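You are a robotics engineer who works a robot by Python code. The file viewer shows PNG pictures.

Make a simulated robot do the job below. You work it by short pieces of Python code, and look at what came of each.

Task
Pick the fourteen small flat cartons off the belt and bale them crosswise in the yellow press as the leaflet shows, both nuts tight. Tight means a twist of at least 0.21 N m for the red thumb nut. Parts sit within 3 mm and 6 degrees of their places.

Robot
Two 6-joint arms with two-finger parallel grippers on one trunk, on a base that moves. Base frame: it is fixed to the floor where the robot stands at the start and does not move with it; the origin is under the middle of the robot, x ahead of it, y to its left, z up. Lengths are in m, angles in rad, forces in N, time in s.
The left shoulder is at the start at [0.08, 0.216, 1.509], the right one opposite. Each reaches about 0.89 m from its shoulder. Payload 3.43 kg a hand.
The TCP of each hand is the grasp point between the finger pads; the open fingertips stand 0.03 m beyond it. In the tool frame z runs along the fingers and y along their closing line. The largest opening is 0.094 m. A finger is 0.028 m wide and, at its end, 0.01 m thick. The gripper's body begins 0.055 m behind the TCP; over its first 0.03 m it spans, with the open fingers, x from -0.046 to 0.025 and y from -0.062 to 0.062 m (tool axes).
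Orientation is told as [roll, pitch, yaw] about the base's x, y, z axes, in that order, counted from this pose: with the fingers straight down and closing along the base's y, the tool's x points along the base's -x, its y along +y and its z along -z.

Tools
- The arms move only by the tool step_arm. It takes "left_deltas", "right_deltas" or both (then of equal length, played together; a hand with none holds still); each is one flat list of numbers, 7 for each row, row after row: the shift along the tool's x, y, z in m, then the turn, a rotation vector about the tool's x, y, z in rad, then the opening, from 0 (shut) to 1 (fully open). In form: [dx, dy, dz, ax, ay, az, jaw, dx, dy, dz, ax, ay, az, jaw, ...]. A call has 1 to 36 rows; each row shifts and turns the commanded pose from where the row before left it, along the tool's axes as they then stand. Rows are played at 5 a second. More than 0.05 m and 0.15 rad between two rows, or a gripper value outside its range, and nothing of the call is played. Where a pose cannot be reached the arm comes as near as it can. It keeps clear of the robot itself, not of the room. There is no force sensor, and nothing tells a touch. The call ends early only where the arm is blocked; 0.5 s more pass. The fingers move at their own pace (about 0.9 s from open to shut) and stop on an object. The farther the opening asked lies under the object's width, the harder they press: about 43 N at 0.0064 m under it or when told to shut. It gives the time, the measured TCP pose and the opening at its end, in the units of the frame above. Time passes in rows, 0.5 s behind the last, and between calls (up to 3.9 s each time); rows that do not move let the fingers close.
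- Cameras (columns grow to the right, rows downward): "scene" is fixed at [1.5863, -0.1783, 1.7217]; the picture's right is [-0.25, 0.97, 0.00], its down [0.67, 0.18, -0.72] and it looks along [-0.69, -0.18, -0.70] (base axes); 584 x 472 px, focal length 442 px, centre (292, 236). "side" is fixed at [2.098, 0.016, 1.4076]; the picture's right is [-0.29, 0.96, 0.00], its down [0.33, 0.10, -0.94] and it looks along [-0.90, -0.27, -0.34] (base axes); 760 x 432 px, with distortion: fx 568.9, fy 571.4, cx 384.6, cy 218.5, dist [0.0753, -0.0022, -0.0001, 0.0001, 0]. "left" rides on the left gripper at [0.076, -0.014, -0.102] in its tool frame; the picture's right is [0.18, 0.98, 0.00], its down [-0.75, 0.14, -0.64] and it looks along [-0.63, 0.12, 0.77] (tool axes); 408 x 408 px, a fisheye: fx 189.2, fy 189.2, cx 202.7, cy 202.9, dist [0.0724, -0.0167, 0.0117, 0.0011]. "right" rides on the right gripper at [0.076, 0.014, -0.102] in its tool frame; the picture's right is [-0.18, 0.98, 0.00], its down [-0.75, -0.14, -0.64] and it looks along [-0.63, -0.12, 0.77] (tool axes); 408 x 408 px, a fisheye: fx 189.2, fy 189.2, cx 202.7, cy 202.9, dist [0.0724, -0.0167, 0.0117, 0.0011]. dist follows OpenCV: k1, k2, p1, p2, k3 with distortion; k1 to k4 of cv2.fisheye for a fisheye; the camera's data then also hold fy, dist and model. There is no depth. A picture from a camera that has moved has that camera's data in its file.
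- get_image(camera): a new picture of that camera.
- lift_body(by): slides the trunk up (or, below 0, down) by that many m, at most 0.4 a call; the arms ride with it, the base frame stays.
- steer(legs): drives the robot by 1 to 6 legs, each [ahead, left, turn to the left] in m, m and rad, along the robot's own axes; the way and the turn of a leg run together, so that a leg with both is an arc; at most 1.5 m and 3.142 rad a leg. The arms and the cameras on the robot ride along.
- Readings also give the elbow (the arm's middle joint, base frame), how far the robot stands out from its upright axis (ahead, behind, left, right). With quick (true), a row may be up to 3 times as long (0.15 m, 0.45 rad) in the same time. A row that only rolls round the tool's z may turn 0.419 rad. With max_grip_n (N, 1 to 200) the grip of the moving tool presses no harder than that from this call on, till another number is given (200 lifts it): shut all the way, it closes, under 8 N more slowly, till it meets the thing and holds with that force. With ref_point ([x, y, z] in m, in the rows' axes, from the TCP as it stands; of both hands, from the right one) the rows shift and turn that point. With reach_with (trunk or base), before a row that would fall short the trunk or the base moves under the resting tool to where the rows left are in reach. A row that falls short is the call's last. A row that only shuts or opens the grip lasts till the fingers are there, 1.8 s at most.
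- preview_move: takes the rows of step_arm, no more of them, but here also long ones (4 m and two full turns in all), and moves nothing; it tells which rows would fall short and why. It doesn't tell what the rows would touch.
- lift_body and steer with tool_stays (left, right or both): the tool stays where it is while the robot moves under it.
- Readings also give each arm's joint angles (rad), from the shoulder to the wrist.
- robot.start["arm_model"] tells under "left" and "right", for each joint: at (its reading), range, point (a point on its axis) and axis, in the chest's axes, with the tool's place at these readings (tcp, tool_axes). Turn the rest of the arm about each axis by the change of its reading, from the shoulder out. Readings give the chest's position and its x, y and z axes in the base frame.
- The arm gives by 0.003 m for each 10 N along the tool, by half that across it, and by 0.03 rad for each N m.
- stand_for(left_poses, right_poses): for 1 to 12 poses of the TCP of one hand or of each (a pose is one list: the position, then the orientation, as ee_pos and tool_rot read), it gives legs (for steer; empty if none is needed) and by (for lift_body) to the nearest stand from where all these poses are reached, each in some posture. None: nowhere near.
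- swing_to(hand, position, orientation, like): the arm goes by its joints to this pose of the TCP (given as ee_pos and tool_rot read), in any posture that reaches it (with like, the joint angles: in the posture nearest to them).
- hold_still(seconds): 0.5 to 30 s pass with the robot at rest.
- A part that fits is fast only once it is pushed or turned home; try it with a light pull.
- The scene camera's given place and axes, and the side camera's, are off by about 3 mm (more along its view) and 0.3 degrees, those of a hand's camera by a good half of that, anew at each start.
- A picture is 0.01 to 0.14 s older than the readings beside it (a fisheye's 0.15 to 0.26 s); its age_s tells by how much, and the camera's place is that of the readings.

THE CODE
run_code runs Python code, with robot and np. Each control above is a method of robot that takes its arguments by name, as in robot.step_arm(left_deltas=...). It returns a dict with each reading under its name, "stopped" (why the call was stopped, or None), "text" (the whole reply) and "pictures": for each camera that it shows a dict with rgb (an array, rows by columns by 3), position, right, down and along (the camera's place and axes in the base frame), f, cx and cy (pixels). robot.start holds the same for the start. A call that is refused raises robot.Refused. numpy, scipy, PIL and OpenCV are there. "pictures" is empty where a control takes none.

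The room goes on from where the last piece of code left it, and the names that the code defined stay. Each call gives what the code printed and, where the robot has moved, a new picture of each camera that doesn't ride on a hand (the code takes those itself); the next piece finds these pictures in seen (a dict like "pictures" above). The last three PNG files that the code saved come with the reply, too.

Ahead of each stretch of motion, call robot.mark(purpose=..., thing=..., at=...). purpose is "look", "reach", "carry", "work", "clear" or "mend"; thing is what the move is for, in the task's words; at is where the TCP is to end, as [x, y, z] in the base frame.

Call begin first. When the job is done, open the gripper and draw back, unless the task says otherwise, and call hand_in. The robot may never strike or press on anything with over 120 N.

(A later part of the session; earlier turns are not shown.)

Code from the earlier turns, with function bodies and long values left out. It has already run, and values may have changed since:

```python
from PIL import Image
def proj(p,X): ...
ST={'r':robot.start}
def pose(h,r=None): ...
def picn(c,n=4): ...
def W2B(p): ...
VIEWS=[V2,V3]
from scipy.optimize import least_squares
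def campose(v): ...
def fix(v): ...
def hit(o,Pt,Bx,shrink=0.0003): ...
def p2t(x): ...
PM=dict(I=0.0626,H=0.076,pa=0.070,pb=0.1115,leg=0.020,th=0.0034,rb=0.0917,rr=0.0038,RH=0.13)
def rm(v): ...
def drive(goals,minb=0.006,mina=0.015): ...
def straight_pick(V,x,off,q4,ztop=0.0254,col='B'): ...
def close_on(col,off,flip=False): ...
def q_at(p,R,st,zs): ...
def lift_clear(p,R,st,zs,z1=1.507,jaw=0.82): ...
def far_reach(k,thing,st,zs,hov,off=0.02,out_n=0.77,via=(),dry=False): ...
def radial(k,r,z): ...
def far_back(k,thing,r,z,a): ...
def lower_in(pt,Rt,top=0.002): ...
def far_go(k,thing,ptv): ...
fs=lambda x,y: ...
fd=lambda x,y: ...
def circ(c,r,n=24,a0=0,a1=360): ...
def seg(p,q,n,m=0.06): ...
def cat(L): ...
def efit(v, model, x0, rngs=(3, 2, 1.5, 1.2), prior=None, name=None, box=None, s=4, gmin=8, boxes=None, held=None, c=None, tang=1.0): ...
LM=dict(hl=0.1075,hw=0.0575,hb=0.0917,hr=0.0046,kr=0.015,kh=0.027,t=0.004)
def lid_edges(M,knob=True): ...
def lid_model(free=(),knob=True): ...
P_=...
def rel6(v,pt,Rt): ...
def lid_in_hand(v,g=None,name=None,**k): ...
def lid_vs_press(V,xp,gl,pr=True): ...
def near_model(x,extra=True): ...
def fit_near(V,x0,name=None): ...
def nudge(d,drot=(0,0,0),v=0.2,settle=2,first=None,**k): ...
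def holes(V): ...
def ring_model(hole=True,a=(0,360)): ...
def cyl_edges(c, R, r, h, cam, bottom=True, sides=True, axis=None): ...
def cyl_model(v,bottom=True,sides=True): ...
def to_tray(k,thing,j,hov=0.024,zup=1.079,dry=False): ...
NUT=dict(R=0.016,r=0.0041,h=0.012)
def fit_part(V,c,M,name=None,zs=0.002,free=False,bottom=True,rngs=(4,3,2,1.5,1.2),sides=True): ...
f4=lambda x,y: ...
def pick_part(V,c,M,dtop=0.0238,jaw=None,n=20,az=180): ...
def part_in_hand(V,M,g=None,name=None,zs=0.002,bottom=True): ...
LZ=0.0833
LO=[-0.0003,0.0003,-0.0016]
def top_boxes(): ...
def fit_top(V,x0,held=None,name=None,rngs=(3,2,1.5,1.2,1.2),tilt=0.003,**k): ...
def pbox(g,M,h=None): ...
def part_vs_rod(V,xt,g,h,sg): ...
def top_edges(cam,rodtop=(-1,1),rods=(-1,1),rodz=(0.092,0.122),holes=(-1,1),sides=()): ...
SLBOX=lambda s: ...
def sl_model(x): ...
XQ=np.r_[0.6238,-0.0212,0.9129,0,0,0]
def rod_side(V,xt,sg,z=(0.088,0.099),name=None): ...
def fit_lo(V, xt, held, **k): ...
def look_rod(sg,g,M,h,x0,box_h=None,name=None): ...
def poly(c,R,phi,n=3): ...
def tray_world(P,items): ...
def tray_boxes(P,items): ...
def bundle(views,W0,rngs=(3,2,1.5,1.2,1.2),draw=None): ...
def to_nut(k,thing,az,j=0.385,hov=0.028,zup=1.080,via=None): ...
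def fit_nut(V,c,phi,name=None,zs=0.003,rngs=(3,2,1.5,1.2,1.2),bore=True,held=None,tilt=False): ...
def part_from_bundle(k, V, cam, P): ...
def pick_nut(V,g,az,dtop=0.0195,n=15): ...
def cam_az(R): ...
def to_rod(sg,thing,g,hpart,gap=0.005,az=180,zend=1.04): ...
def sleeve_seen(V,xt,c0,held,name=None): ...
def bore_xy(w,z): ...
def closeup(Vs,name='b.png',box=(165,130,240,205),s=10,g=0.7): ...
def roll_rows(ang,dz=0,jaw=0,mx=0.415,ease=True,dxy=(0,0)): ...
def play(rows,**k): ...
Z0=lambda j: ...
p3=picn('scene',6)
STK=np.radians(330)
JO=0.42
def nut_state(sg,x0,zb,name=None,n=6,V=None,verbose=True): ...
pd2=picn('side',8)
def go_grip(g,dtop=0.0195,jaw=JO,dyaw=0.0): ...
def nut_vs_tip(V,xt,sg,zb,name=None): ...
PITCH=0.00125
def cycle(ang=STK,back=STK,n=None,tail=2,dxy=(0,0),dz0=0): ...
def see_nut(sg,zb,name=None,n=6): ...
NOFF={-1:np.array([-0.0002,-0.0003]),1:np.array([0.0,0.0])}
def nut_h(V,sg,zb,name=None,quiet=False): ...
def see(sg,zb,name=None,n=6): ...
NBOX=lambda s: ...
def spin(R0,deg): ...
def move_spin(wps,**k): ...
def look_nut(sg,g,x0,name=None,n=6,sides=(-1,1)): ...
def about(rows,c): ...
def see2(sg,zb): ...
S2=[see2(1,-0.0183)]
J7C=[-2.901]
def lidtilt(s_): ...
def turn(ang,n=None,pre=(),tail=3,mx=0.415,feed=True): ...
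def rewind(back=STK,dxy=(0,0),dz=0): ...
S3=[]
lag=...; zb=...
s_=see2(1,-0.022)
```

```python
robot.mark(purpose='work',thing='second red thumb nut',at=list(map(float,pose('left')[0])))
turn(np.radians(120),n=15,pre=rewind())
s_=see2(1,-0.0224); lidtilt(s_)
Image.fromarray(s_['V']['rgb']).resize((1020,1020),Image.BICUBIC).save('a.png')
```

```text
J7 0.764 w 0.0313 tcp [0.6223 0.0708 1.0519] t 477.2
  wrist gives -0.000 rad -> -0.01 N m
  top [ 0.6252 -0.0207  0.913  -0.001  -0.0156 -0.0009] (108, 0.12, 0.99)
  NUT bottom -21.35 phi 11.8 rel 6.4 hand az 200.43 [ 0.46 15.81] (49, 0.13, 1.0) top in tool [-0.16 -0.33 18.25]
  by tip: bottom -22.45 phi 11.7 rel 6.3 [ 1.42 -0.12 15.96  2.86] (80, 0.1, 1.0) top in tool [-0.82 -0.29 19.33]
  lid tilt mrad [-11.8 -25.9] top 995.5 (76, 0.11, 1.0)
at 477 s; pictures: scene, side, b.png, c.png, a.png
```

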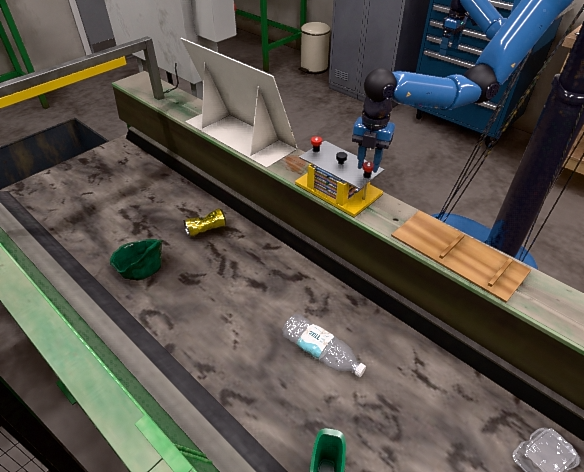

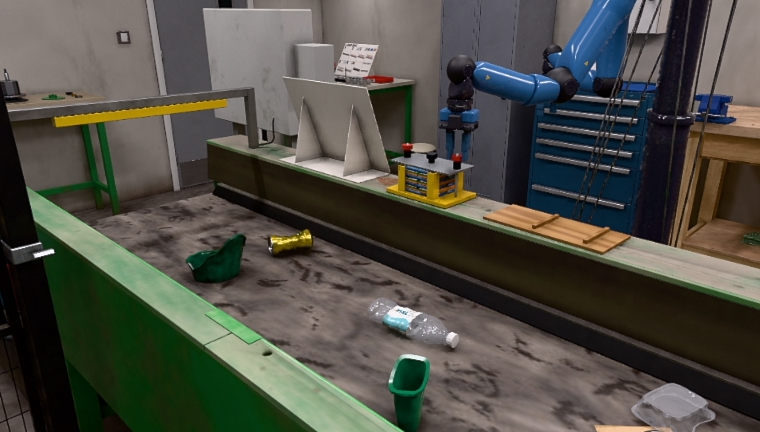

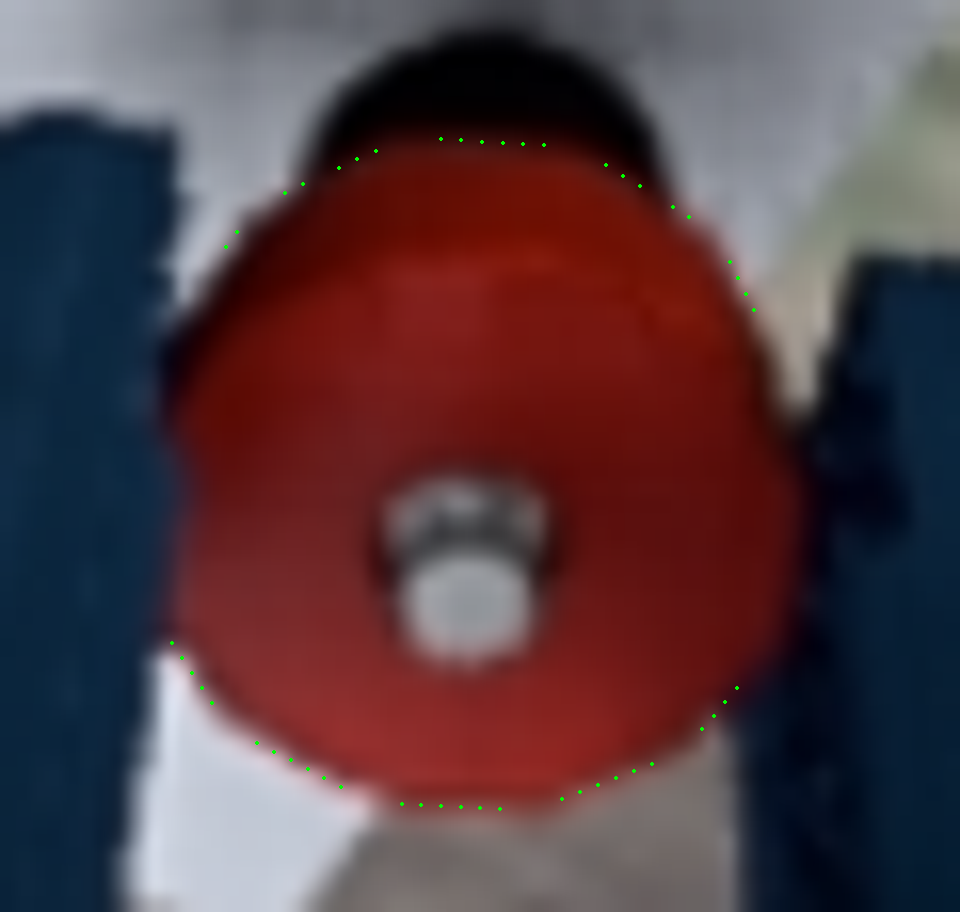

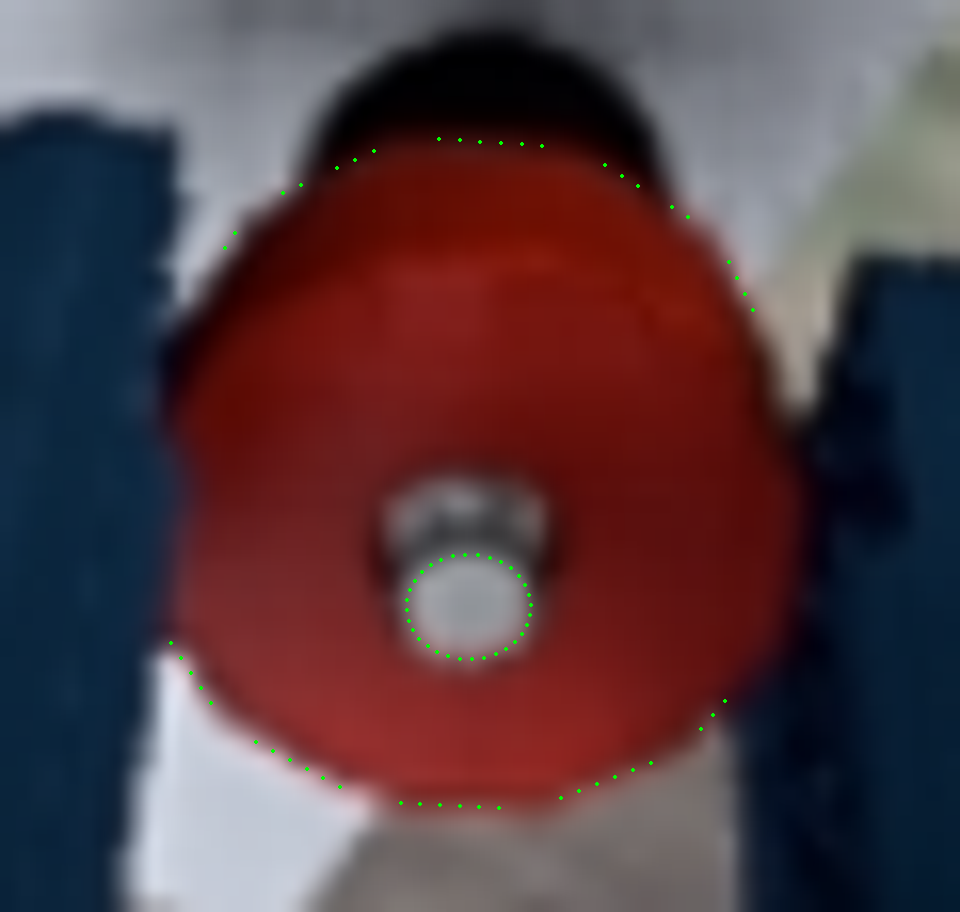

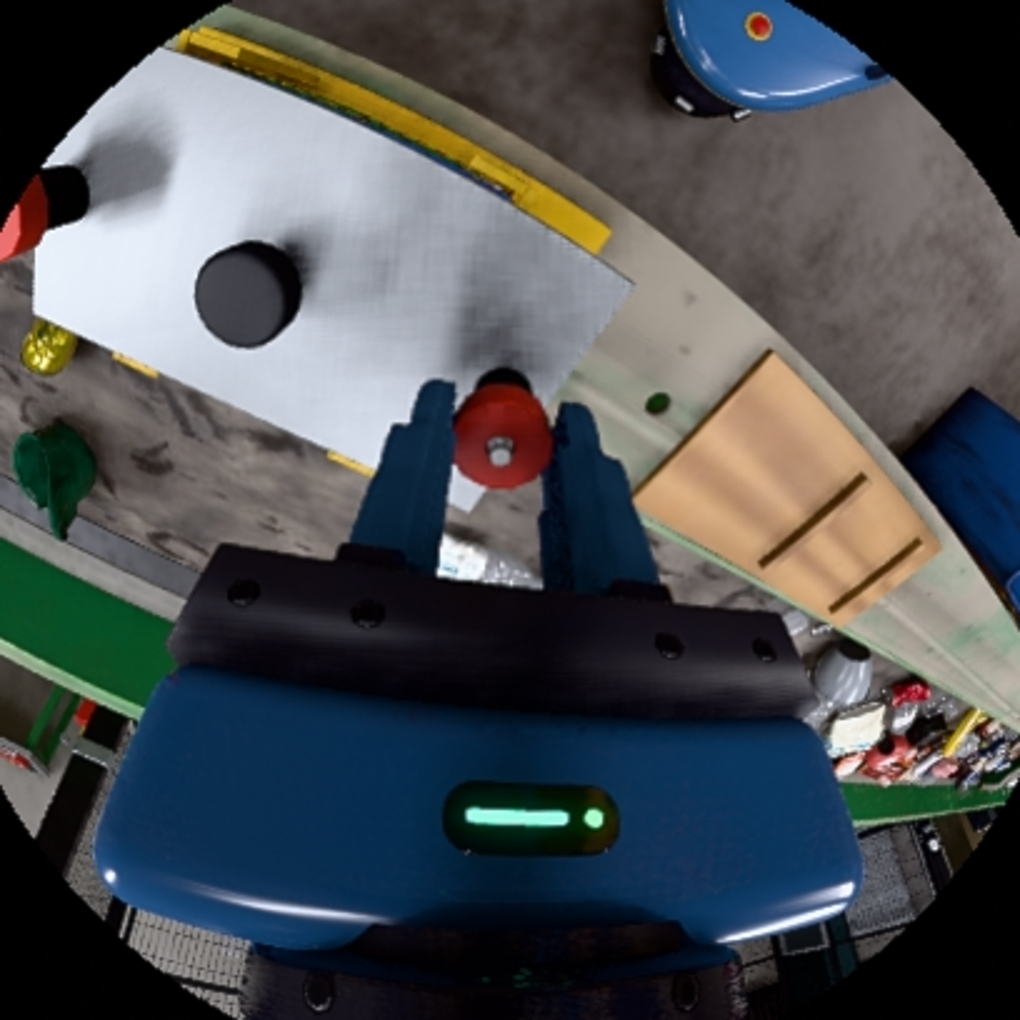

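```python
xt=fit_top(s_['V'],XQ,held=pbox(s_['g'],NUT,0.013),rodtop=(),rods=(),holes=(),sides=(-1,1),tilt=0.0003,rngs=(4,3,2,1.5,1.2,1.2),name='a.png')
sc=picn('scene',8); sd=picn('side',8)
def zoom(v,box,s=8): return Image.fromarray(v['rgb']).crop(box).resize(((box[2]-box[0])*s,(box[3]-box[1])*s),Image.BICUBIC)
zoom(sc,(285,125,395,225),10).save('b.png'); zoom(sd,(378,130,488,215),10).save('c.png')
for k,v in enumerate(VIEWS[-14:]): 
    tp,tR=campose(v); print(k,v['r']['time_s'],round(cam_az(tR),1),W2B(tp),v['r']['left_gripper_width'])
```

```text
top [ 0.6238 -0.0209  0.9139 -0.     -0.      0.0012] (88, 0.21, 0.89)
0 426.1 319.1 [0.6226 0.0699 1.083 ] 0.0301
1 427.2 319.1 [0.6224 0.0719 1.0774] 0.0301
2 427.9 319.2 [0.6224 0.073  1.0697] 0.0301
3 428.9 319.2 [0.6239 0.0714 1.0662] 0.0301
4 429.4 319.1 [0.6233 0.0727 1.0611] 0.0303
5 433.1 349.1 [0.6236 0.0715 1.0607] 0.0292
6 437.1 297.8 [0.625  0.0705 1.0586] 0.039
7 441.8 350.3 [0.6264 0.0705 1.0576] 0.0302
8 450.4 350.3 [0.6248 0.0711 1.056 ] 0.0301
9 459.6 350.5 [0.625  0.0704 1.0542] 0.031
10 467.0 154.9 [0.6226 0.0721 1.0542] 0.0302
11 469.8 350.3 [0.6246 0.0705 1.0534] 0.0302
12 469.8 350.3 [0.6246 0.0705 1.0534] 0.0302
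13 477.2 200.4 [0.624  0.0707 1.0524] 0.0313
at 477 s; pictures: a.png, b.png, c.png
```

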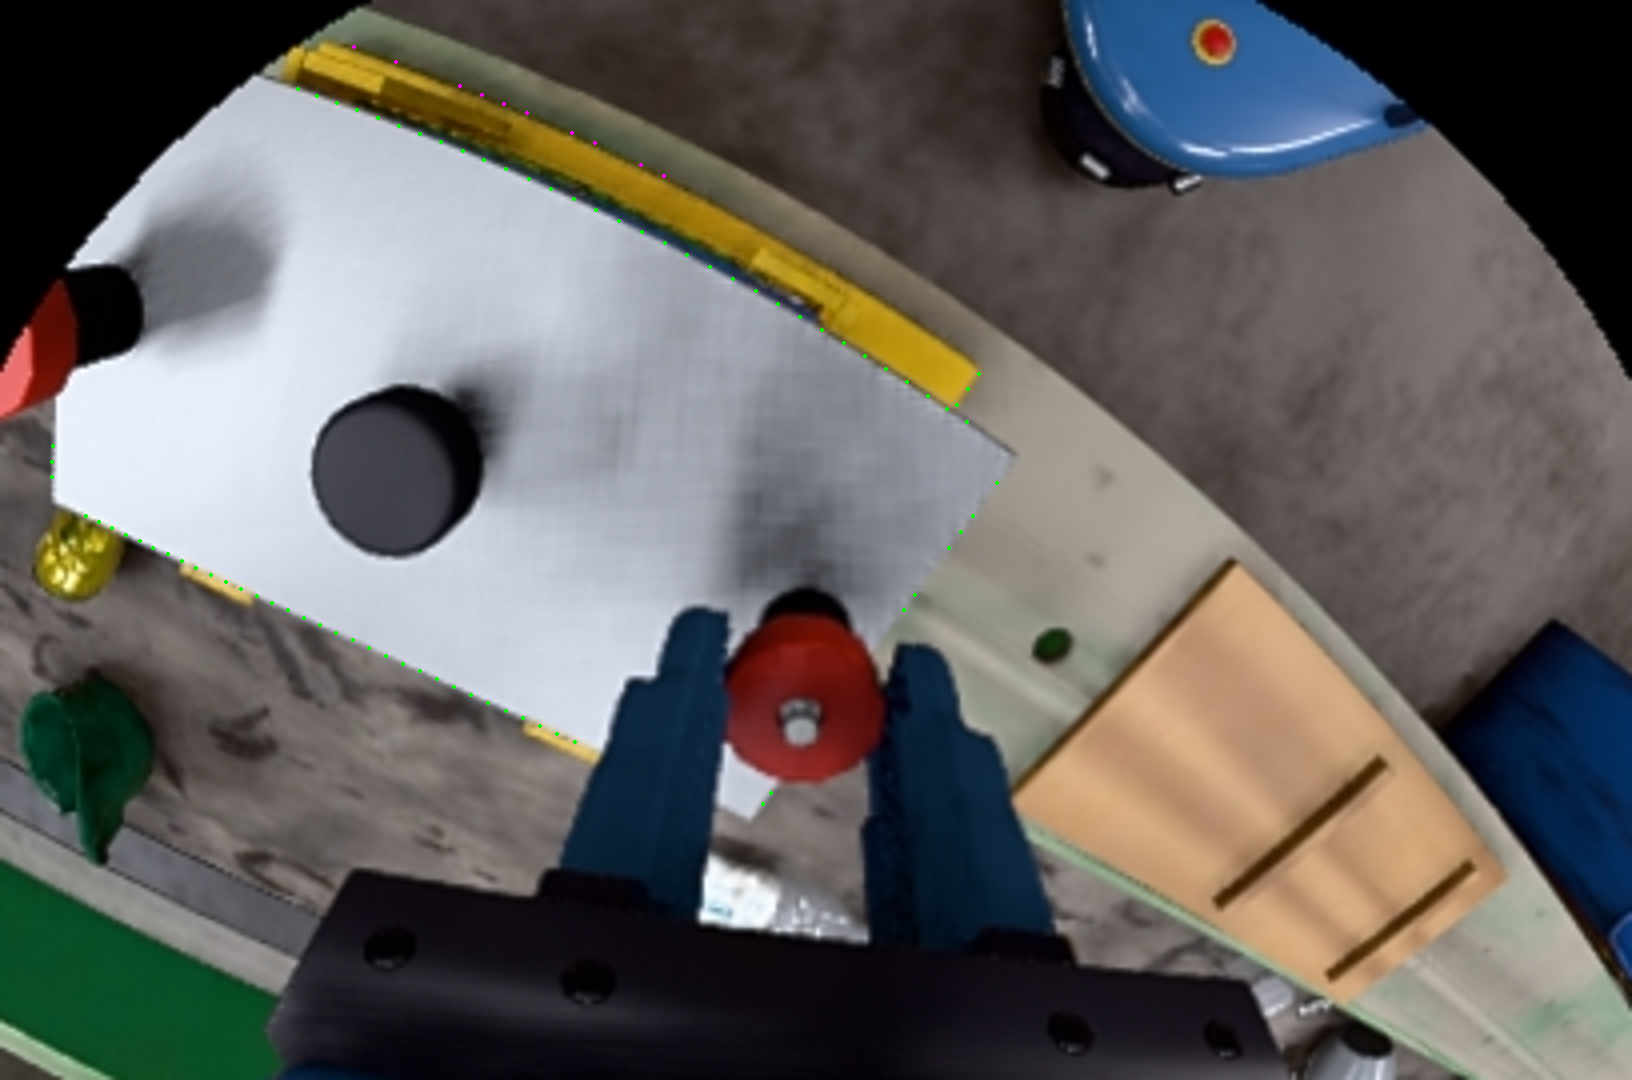

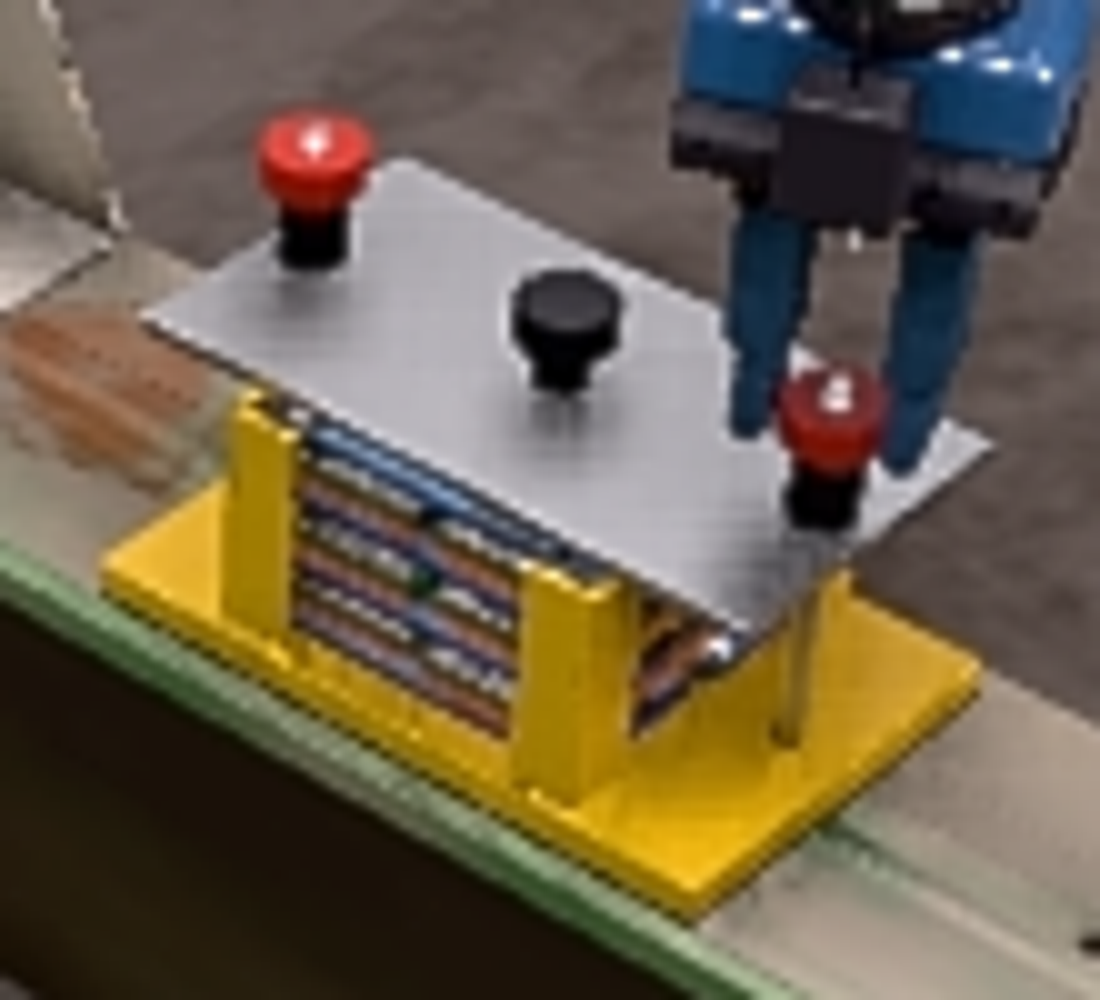

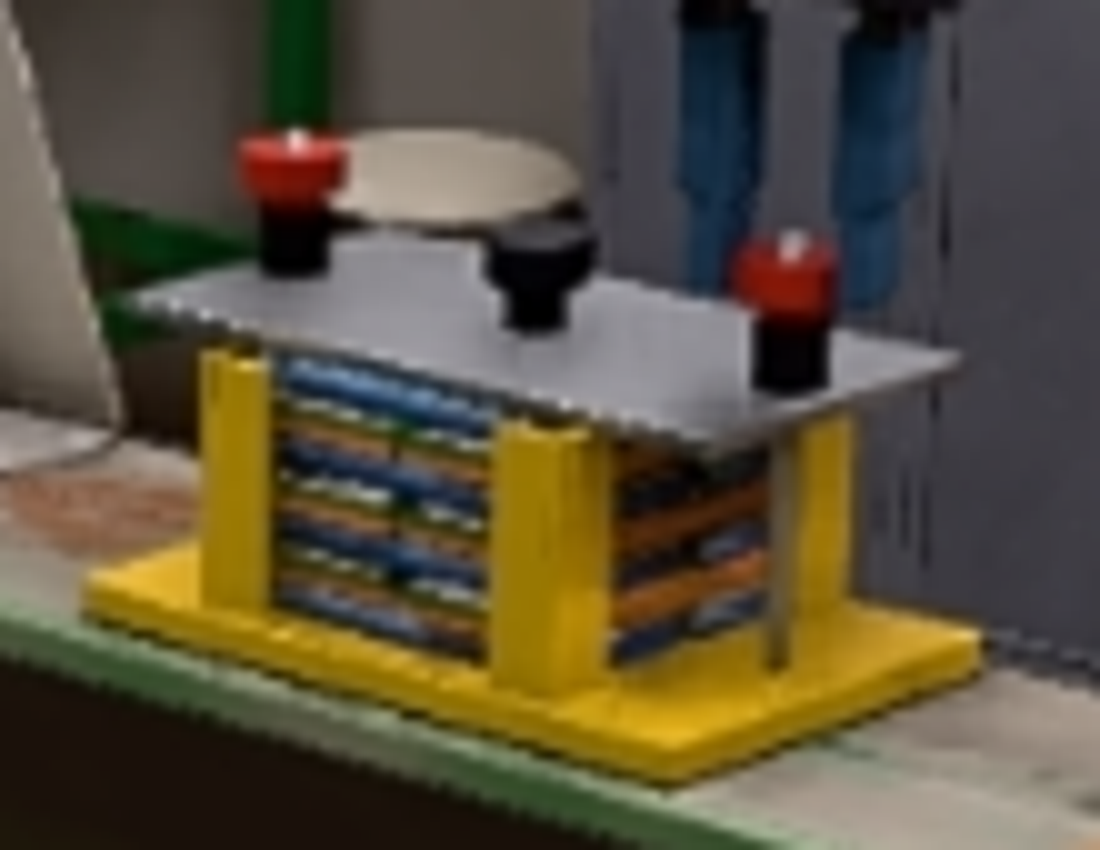

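```python
def lid_rel(V,g=(0,0,0.0195),name=None,free=(0,1,2,3,4,5),w=0.02):
    # press pose (6) and lid pose relative to it (6), joint fit
    cpos=fix(V)['position']; pa,pb=PM['pa'],PM['pb']
    Pl,Dl=lid_edges(LM,knob=False); Pl,Dl=Pl[:128],Dl[:128]
    Pb,Db=cat([seg((-pa,-pb,0),(-pa,pb,0),40,.02),seg((pa,-pb,0),(pa,pb,0),40,.02)]+[seg((-pa,s*pb,0),(pa,s*pb,0),24,.02) for s in(-1,1)])
    def m(x):
        R,o=p2t(x[:6]); Rl=rm(np.array([x[9],x[10],LO[2]+x[11]])); P1=Pl@Rl.T+[LO[0]+x[6],LO[1]+x[7],LZ+x[8]]
        return np.vstack([P1,Pb])@R.T+o,np.vstack([Dl@Rl.T,Db])@R.T
    def bx(x,W,c):
        R,o=p2t(x[:6]); return hit((c-o)@R,(W-o)@R,top_boxes())
    pr=lambda x:np.r_[np.repeat(x[3:5]/0.004*.3,3),np.repeat((x[2]-0.9128)/0.002*.3,3),np.repeat((x[:2]-XQ[:2])/0.002*.3,2),x[6:9]/0.002*.3,x[9:12]/w*.3]
    x,q=efit(V,m,np.r_[XQ,np.zeros(6)],rngs=(4,3,2,1.5,1.2,1.2),prior=pr,held=pbox(np.array(g),NUT,0.013),boxes=bx,name=name,tang=0.5)
    print(V['r']['time_s'],'az %.0f'%cam_az(campose(V)[1]),'press',((x[:6]-XQ)*1e3).round(1),'lid',(x[6:]*1e3).round(1),q); return x
for v in VIEWS[-9:]: lid_rel(v,name='a.png' if v is VIEWS[-1] else None)
for k in ['P_','pd2','p3','ps','pd']:
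    v=globals()[k]; print(k,v['rgb'].shape,v.get('read',{}).get('time_s'))
```

```text
433.1 az 349 press [ 0.4  1.3  0.6 -0.3 -0.1  3.2] lid [-0.4  0.5 -0.  -6.2  7.6  1.7] (138, 0.13, 1.0)
437.1 az 298 press [ 0.9  0.3  0.2 -0.2 -0.   0.6] lid [-0.3  1.1  0.9 -9.5  0.8  2.6] (88, 0.07, 1.0)
441.8 az 350 press [ 0.6  0.6  0.  -0.1 -0.  -8.4] lid [-0.3  0.5  0.3 -2.6  3.3  1. ] (138, 0.12, 1.0)
450.4 az 350 press [ -0.3   1.    0.3  -0.1  -0.1 -11.7] lid [-0.5  0.4  0.6  1.3 -1.6  1. ] (139, 0.13, 1.0)
459.6 az 351 press [ 0.8  0.2  1.1 -0.4 -0.2  1.8] lid [-0.2  0.6  0.4 -3.2  2.3  1.2] (139, 0.14, 1.0)
467.0 az 155 press [-0.7  0.7 -0.3  0.1 -0.2 -1. ] lid [-1.1  0.9  0.7  0.7 -1.   1.7] (130, 0.1, 1.0)
469.8 az 350 press [ 0.1  0.5  0.1  0.1 -0.1 -1.1] lid [  0.4  -0.1   3.3  -6.2 -38.3   2.6] (133, 0.12, 0.99)
469.8 az 350 press [ 0.1  0.5  0.1  0.  -0.1 -1.1] lid [  0.4  -0.1   3.3  -6.1 -38.3   2.5] (133, 0.12, 0.99)
477.2 az 200 press [ 1.4  0.  -0.3 -0.3 -0.3 -0.7] lid [ -1.3   1.3  -0.2 -10.5 -21.4  -1.8] (118, 0.1, 1.0)
P_ (432, 760, 3) None
pd2 (432, 760, 3) None
p3 (472, 584, 3) None
ps (472, 584, 3) None
pd (432, 760, 3) None
at 477 s; pictures: a.png
```

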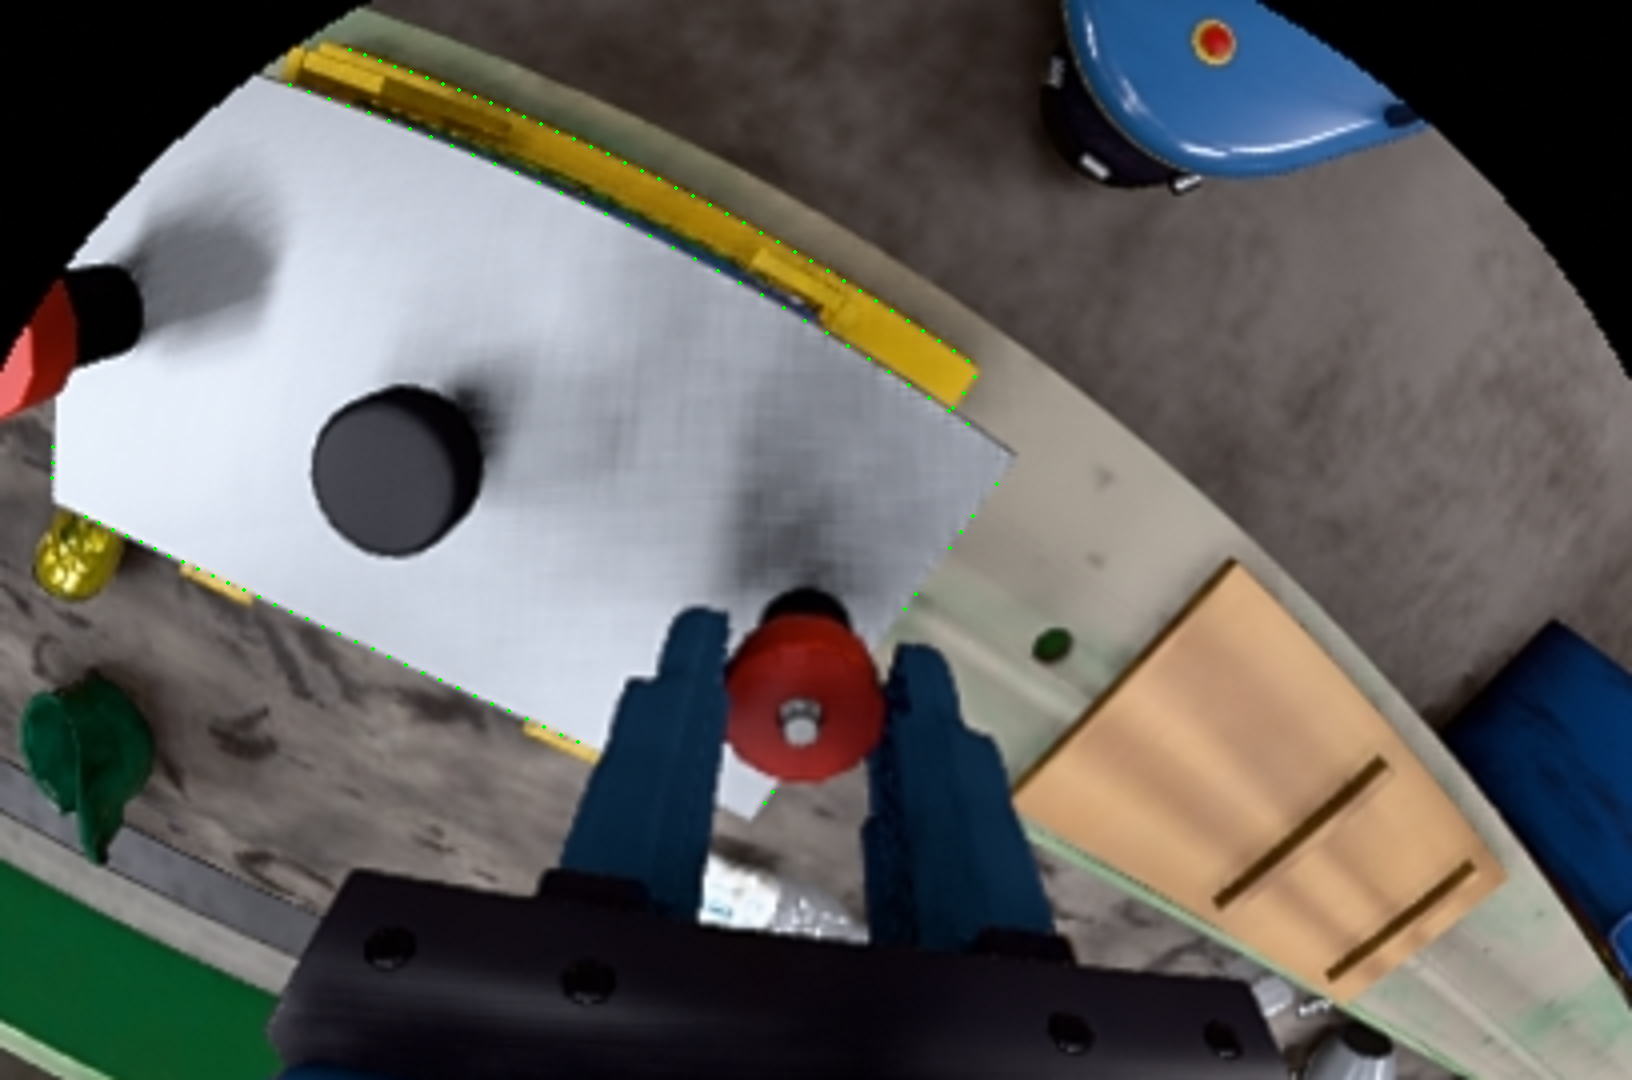

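```python
def two(vs,box,s,name):
    ims=[zoom(v,box,s) for v in vs]; im=Image.new('RGB',(ims[0].width,ims[0].height*len(ims)))
    for k,i in enumerate(ims): im.paste(i,(0,k*i.height))
    im.save(name)
two([pd2,P_,sd],(383,138,483,182),12,'a.png'); two([p3,sc],(290,130,390,200),10,'b.png')
```

```text
at 477 s; pictures: a.png, b.png
```

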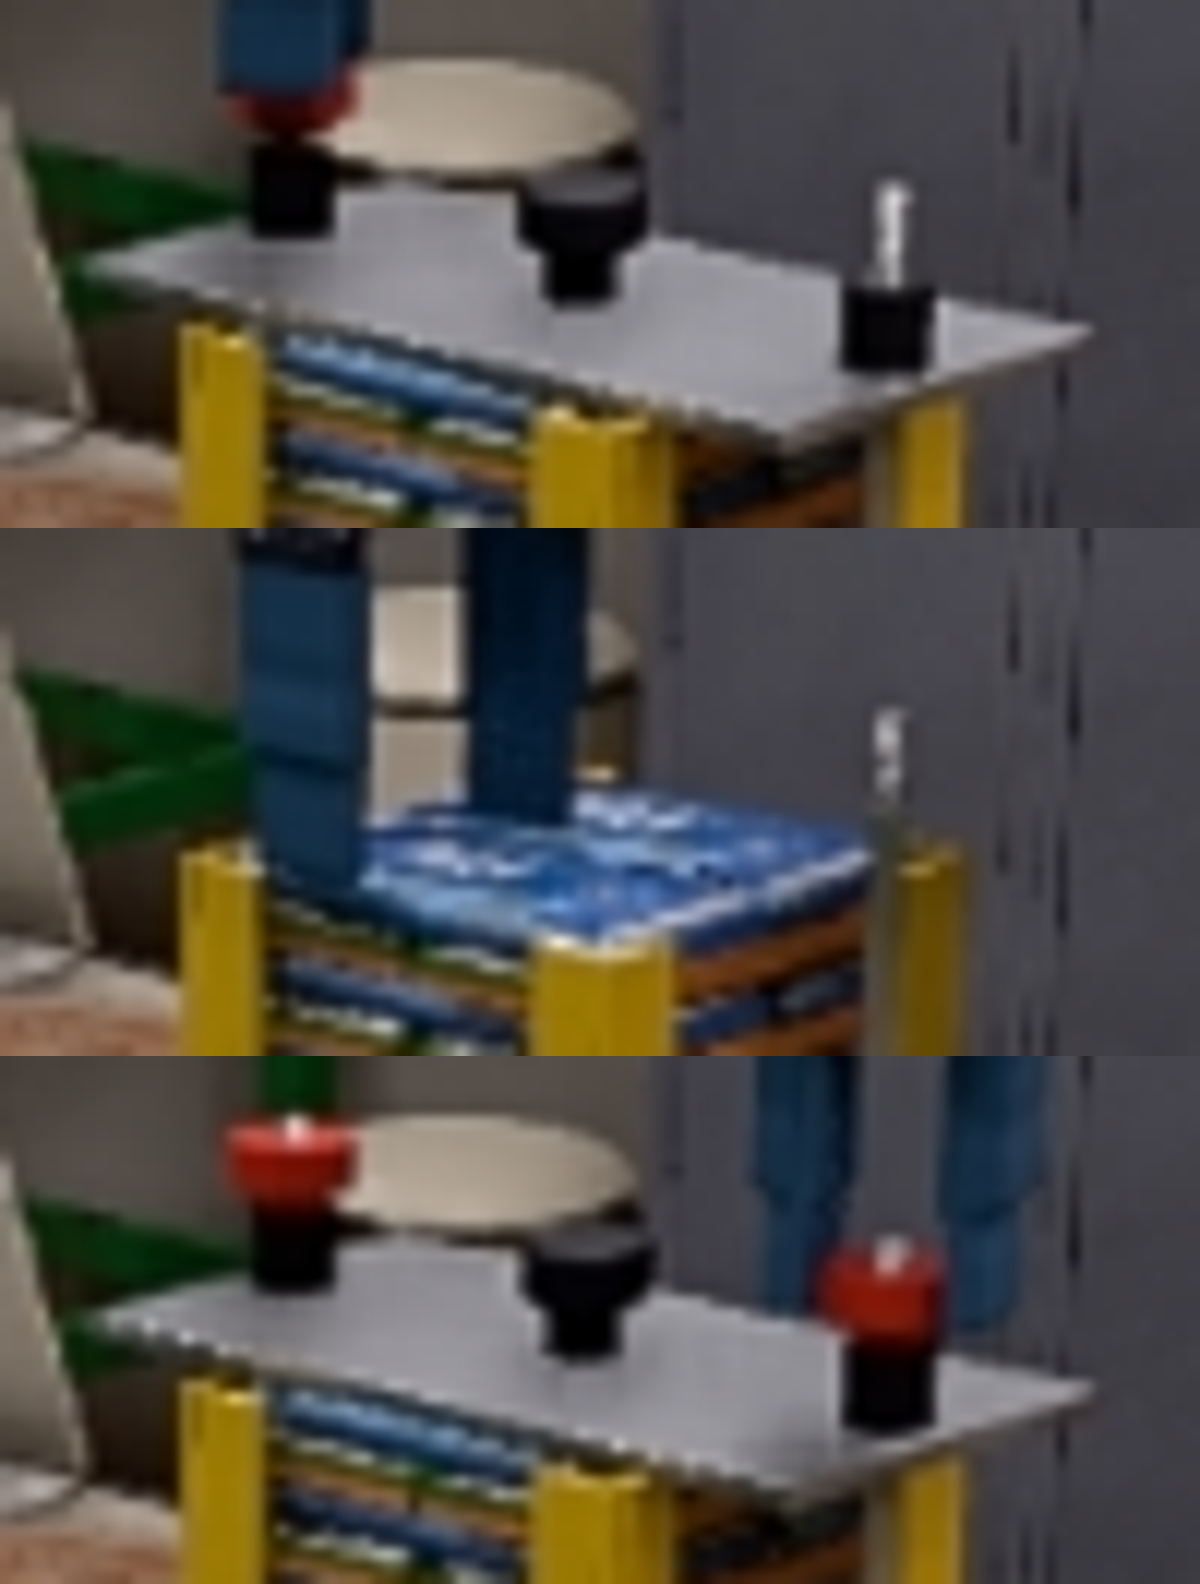

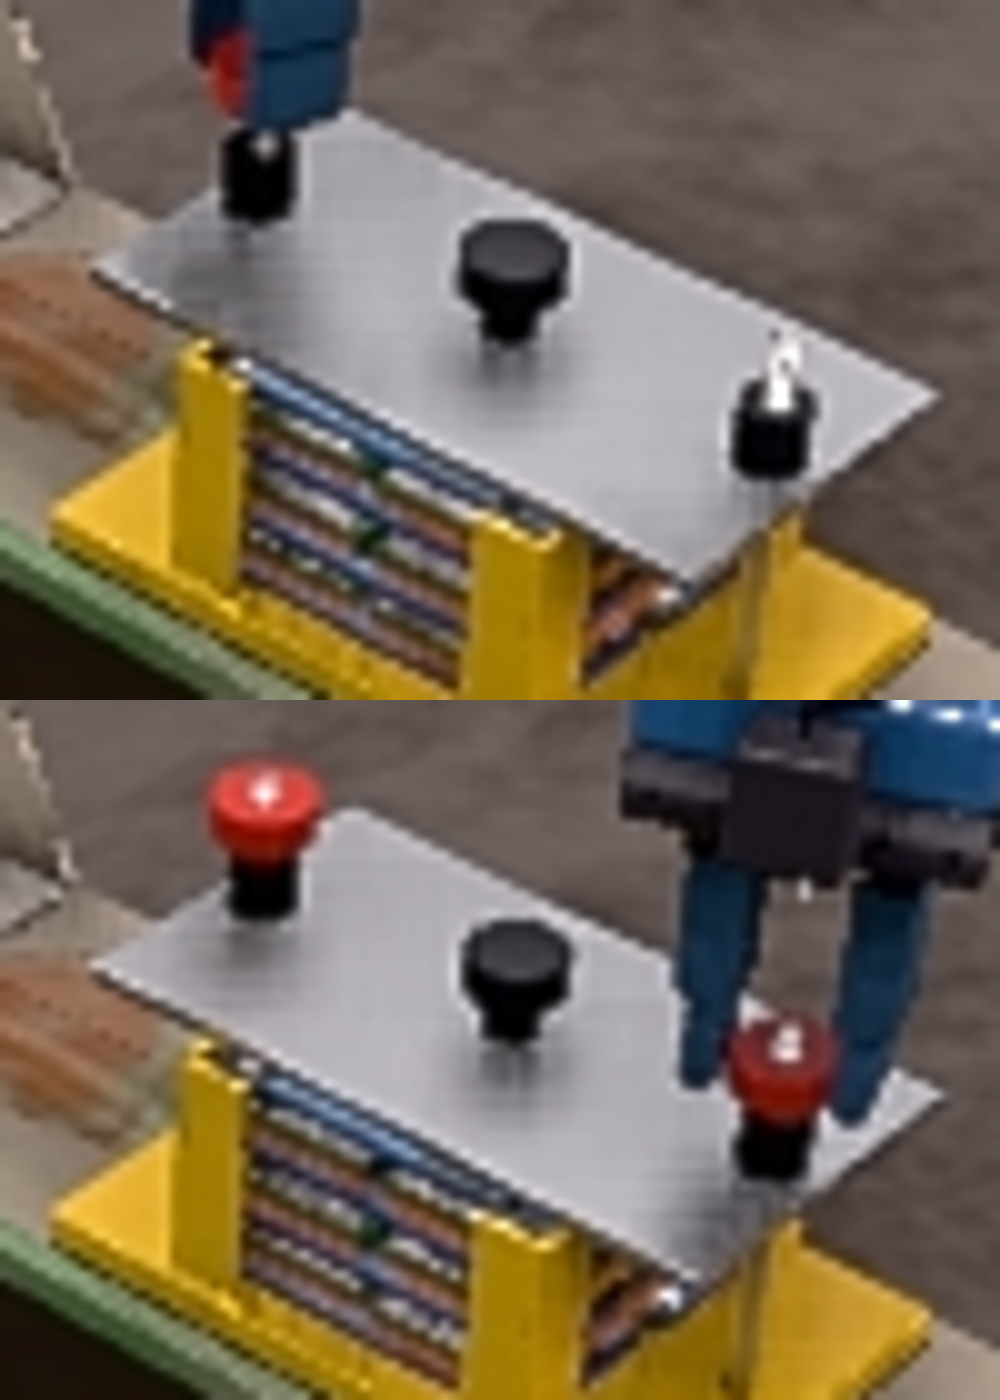

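```python
import cv2
from scipy.ndimage import map_coordinates
def shift_at(a,b,c,r=4):
    ys,xs=np.mgrid[c[1]-r:c[1]+r+1,c[0]-r:c[0]+r+1].astype(float); A=a['rgb'].astype(float).mean(2); B=b['rgb'].astype(float).mean(2)
    f=lambda x:(map_coordinates(B,[ys+x[1],xs+x[0]],order=3)*x[2]+x[3]-map_coordinates(A,[ys,xs],order=3)).ravel()
    return least_squares(f,[0,0,1,0],loss='soft_l1',f_scale=4).x[:2].round(2)
R,o=p2t(XQ)
for nm,(u,v_) in dict(cornerL=(391,160),cornerN=(448,174),cornerR=(472,165),knob=(431,156),post=(401,166),post2=(433,173)).items(): print('side',nm,shift_at(pd2,sd,(u,v_)))
for nm,(u,v_) in dict(cornerL=(301,157),cornerN=(359,188),cornerR=(381,170),knob=(341,156),base=(297,181),base2=(381,192)).items(): print('scene',nm,shift_at(p3,sc,(u,v_)))
for c_ in (sd,sc):
    P0=R@[0,0,LZ]+o; print([ (proj(c_,P0+R@d*0.001)-proj(c_,P0)).round(2).tolist() for d in np.eye(3)])
```

```text
side cornerL [ 0.03 -0.06]
side cornerN [0.39 0.3 ]
side cornerR [0.22 0.1 ]
side knob [ 0.28 -0.09]
side post [ 0.07 -0.06]
side post2 [ 0.13 -0.04]
scene cornerL [ 0.4  -0.04]
scene cornerN [ 0.16 -0.05]
scene cornerR [0.69 0.02]
scene knob [0.27 0.03]
scene base [-0.02 -0.05]
scene base2 [0.03 0.05]
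[[[-0.23, 0.06]], [[0.27, 0.06]], [[0.01, -0.34]]]
[[[-0.22, 0.15]], [[0.28, 0.14]], [[0.03, -0.29]]]
at 477 s; pictures: none, as the robot has not moved
```

```python
SA=s_
robot.mark(purpose='work',thing='second red thumb nut',at=list(map(float,pose('left')[0])))
turn(np.radians(24),n=22,pre=[Z0(0)],mx=0.14,feed=False)
s_=see2(1,-0.0225); SB=s_
print(ST['r']['left_joint angles'])
```

```text
J7 0.353 w 0.0292 tcp [0.6224 0.0708 1.0523] t 478.9
  wrist gives 0.008 rad -> 0.26 N m
  top [ 0.6231 -0.0197  0.9128 -0.0012 -0.0096  0.0006] (123, 0.18, 0.97)
  NUT bottom -21.42 phi 4.3 rel -7.4 hand az 176.71 [ 0.04 15.72] (46, 0.12, 1.0) top in tool [ 0.15 -0.53 18.54]
  by tip: bottom -22.53 phi 4.5 rel -7.2 [ 1.27  0.05 15.89  2.89] (77, 0.09, 1.0) top in tool [-0.52 -0.41 19.65]
[0.637, 0.463, 0.0, 1.403, -0.003, -1.866, 0.353]
at 479 s; pictures: scene, side, a.png, b.png, c.png
```

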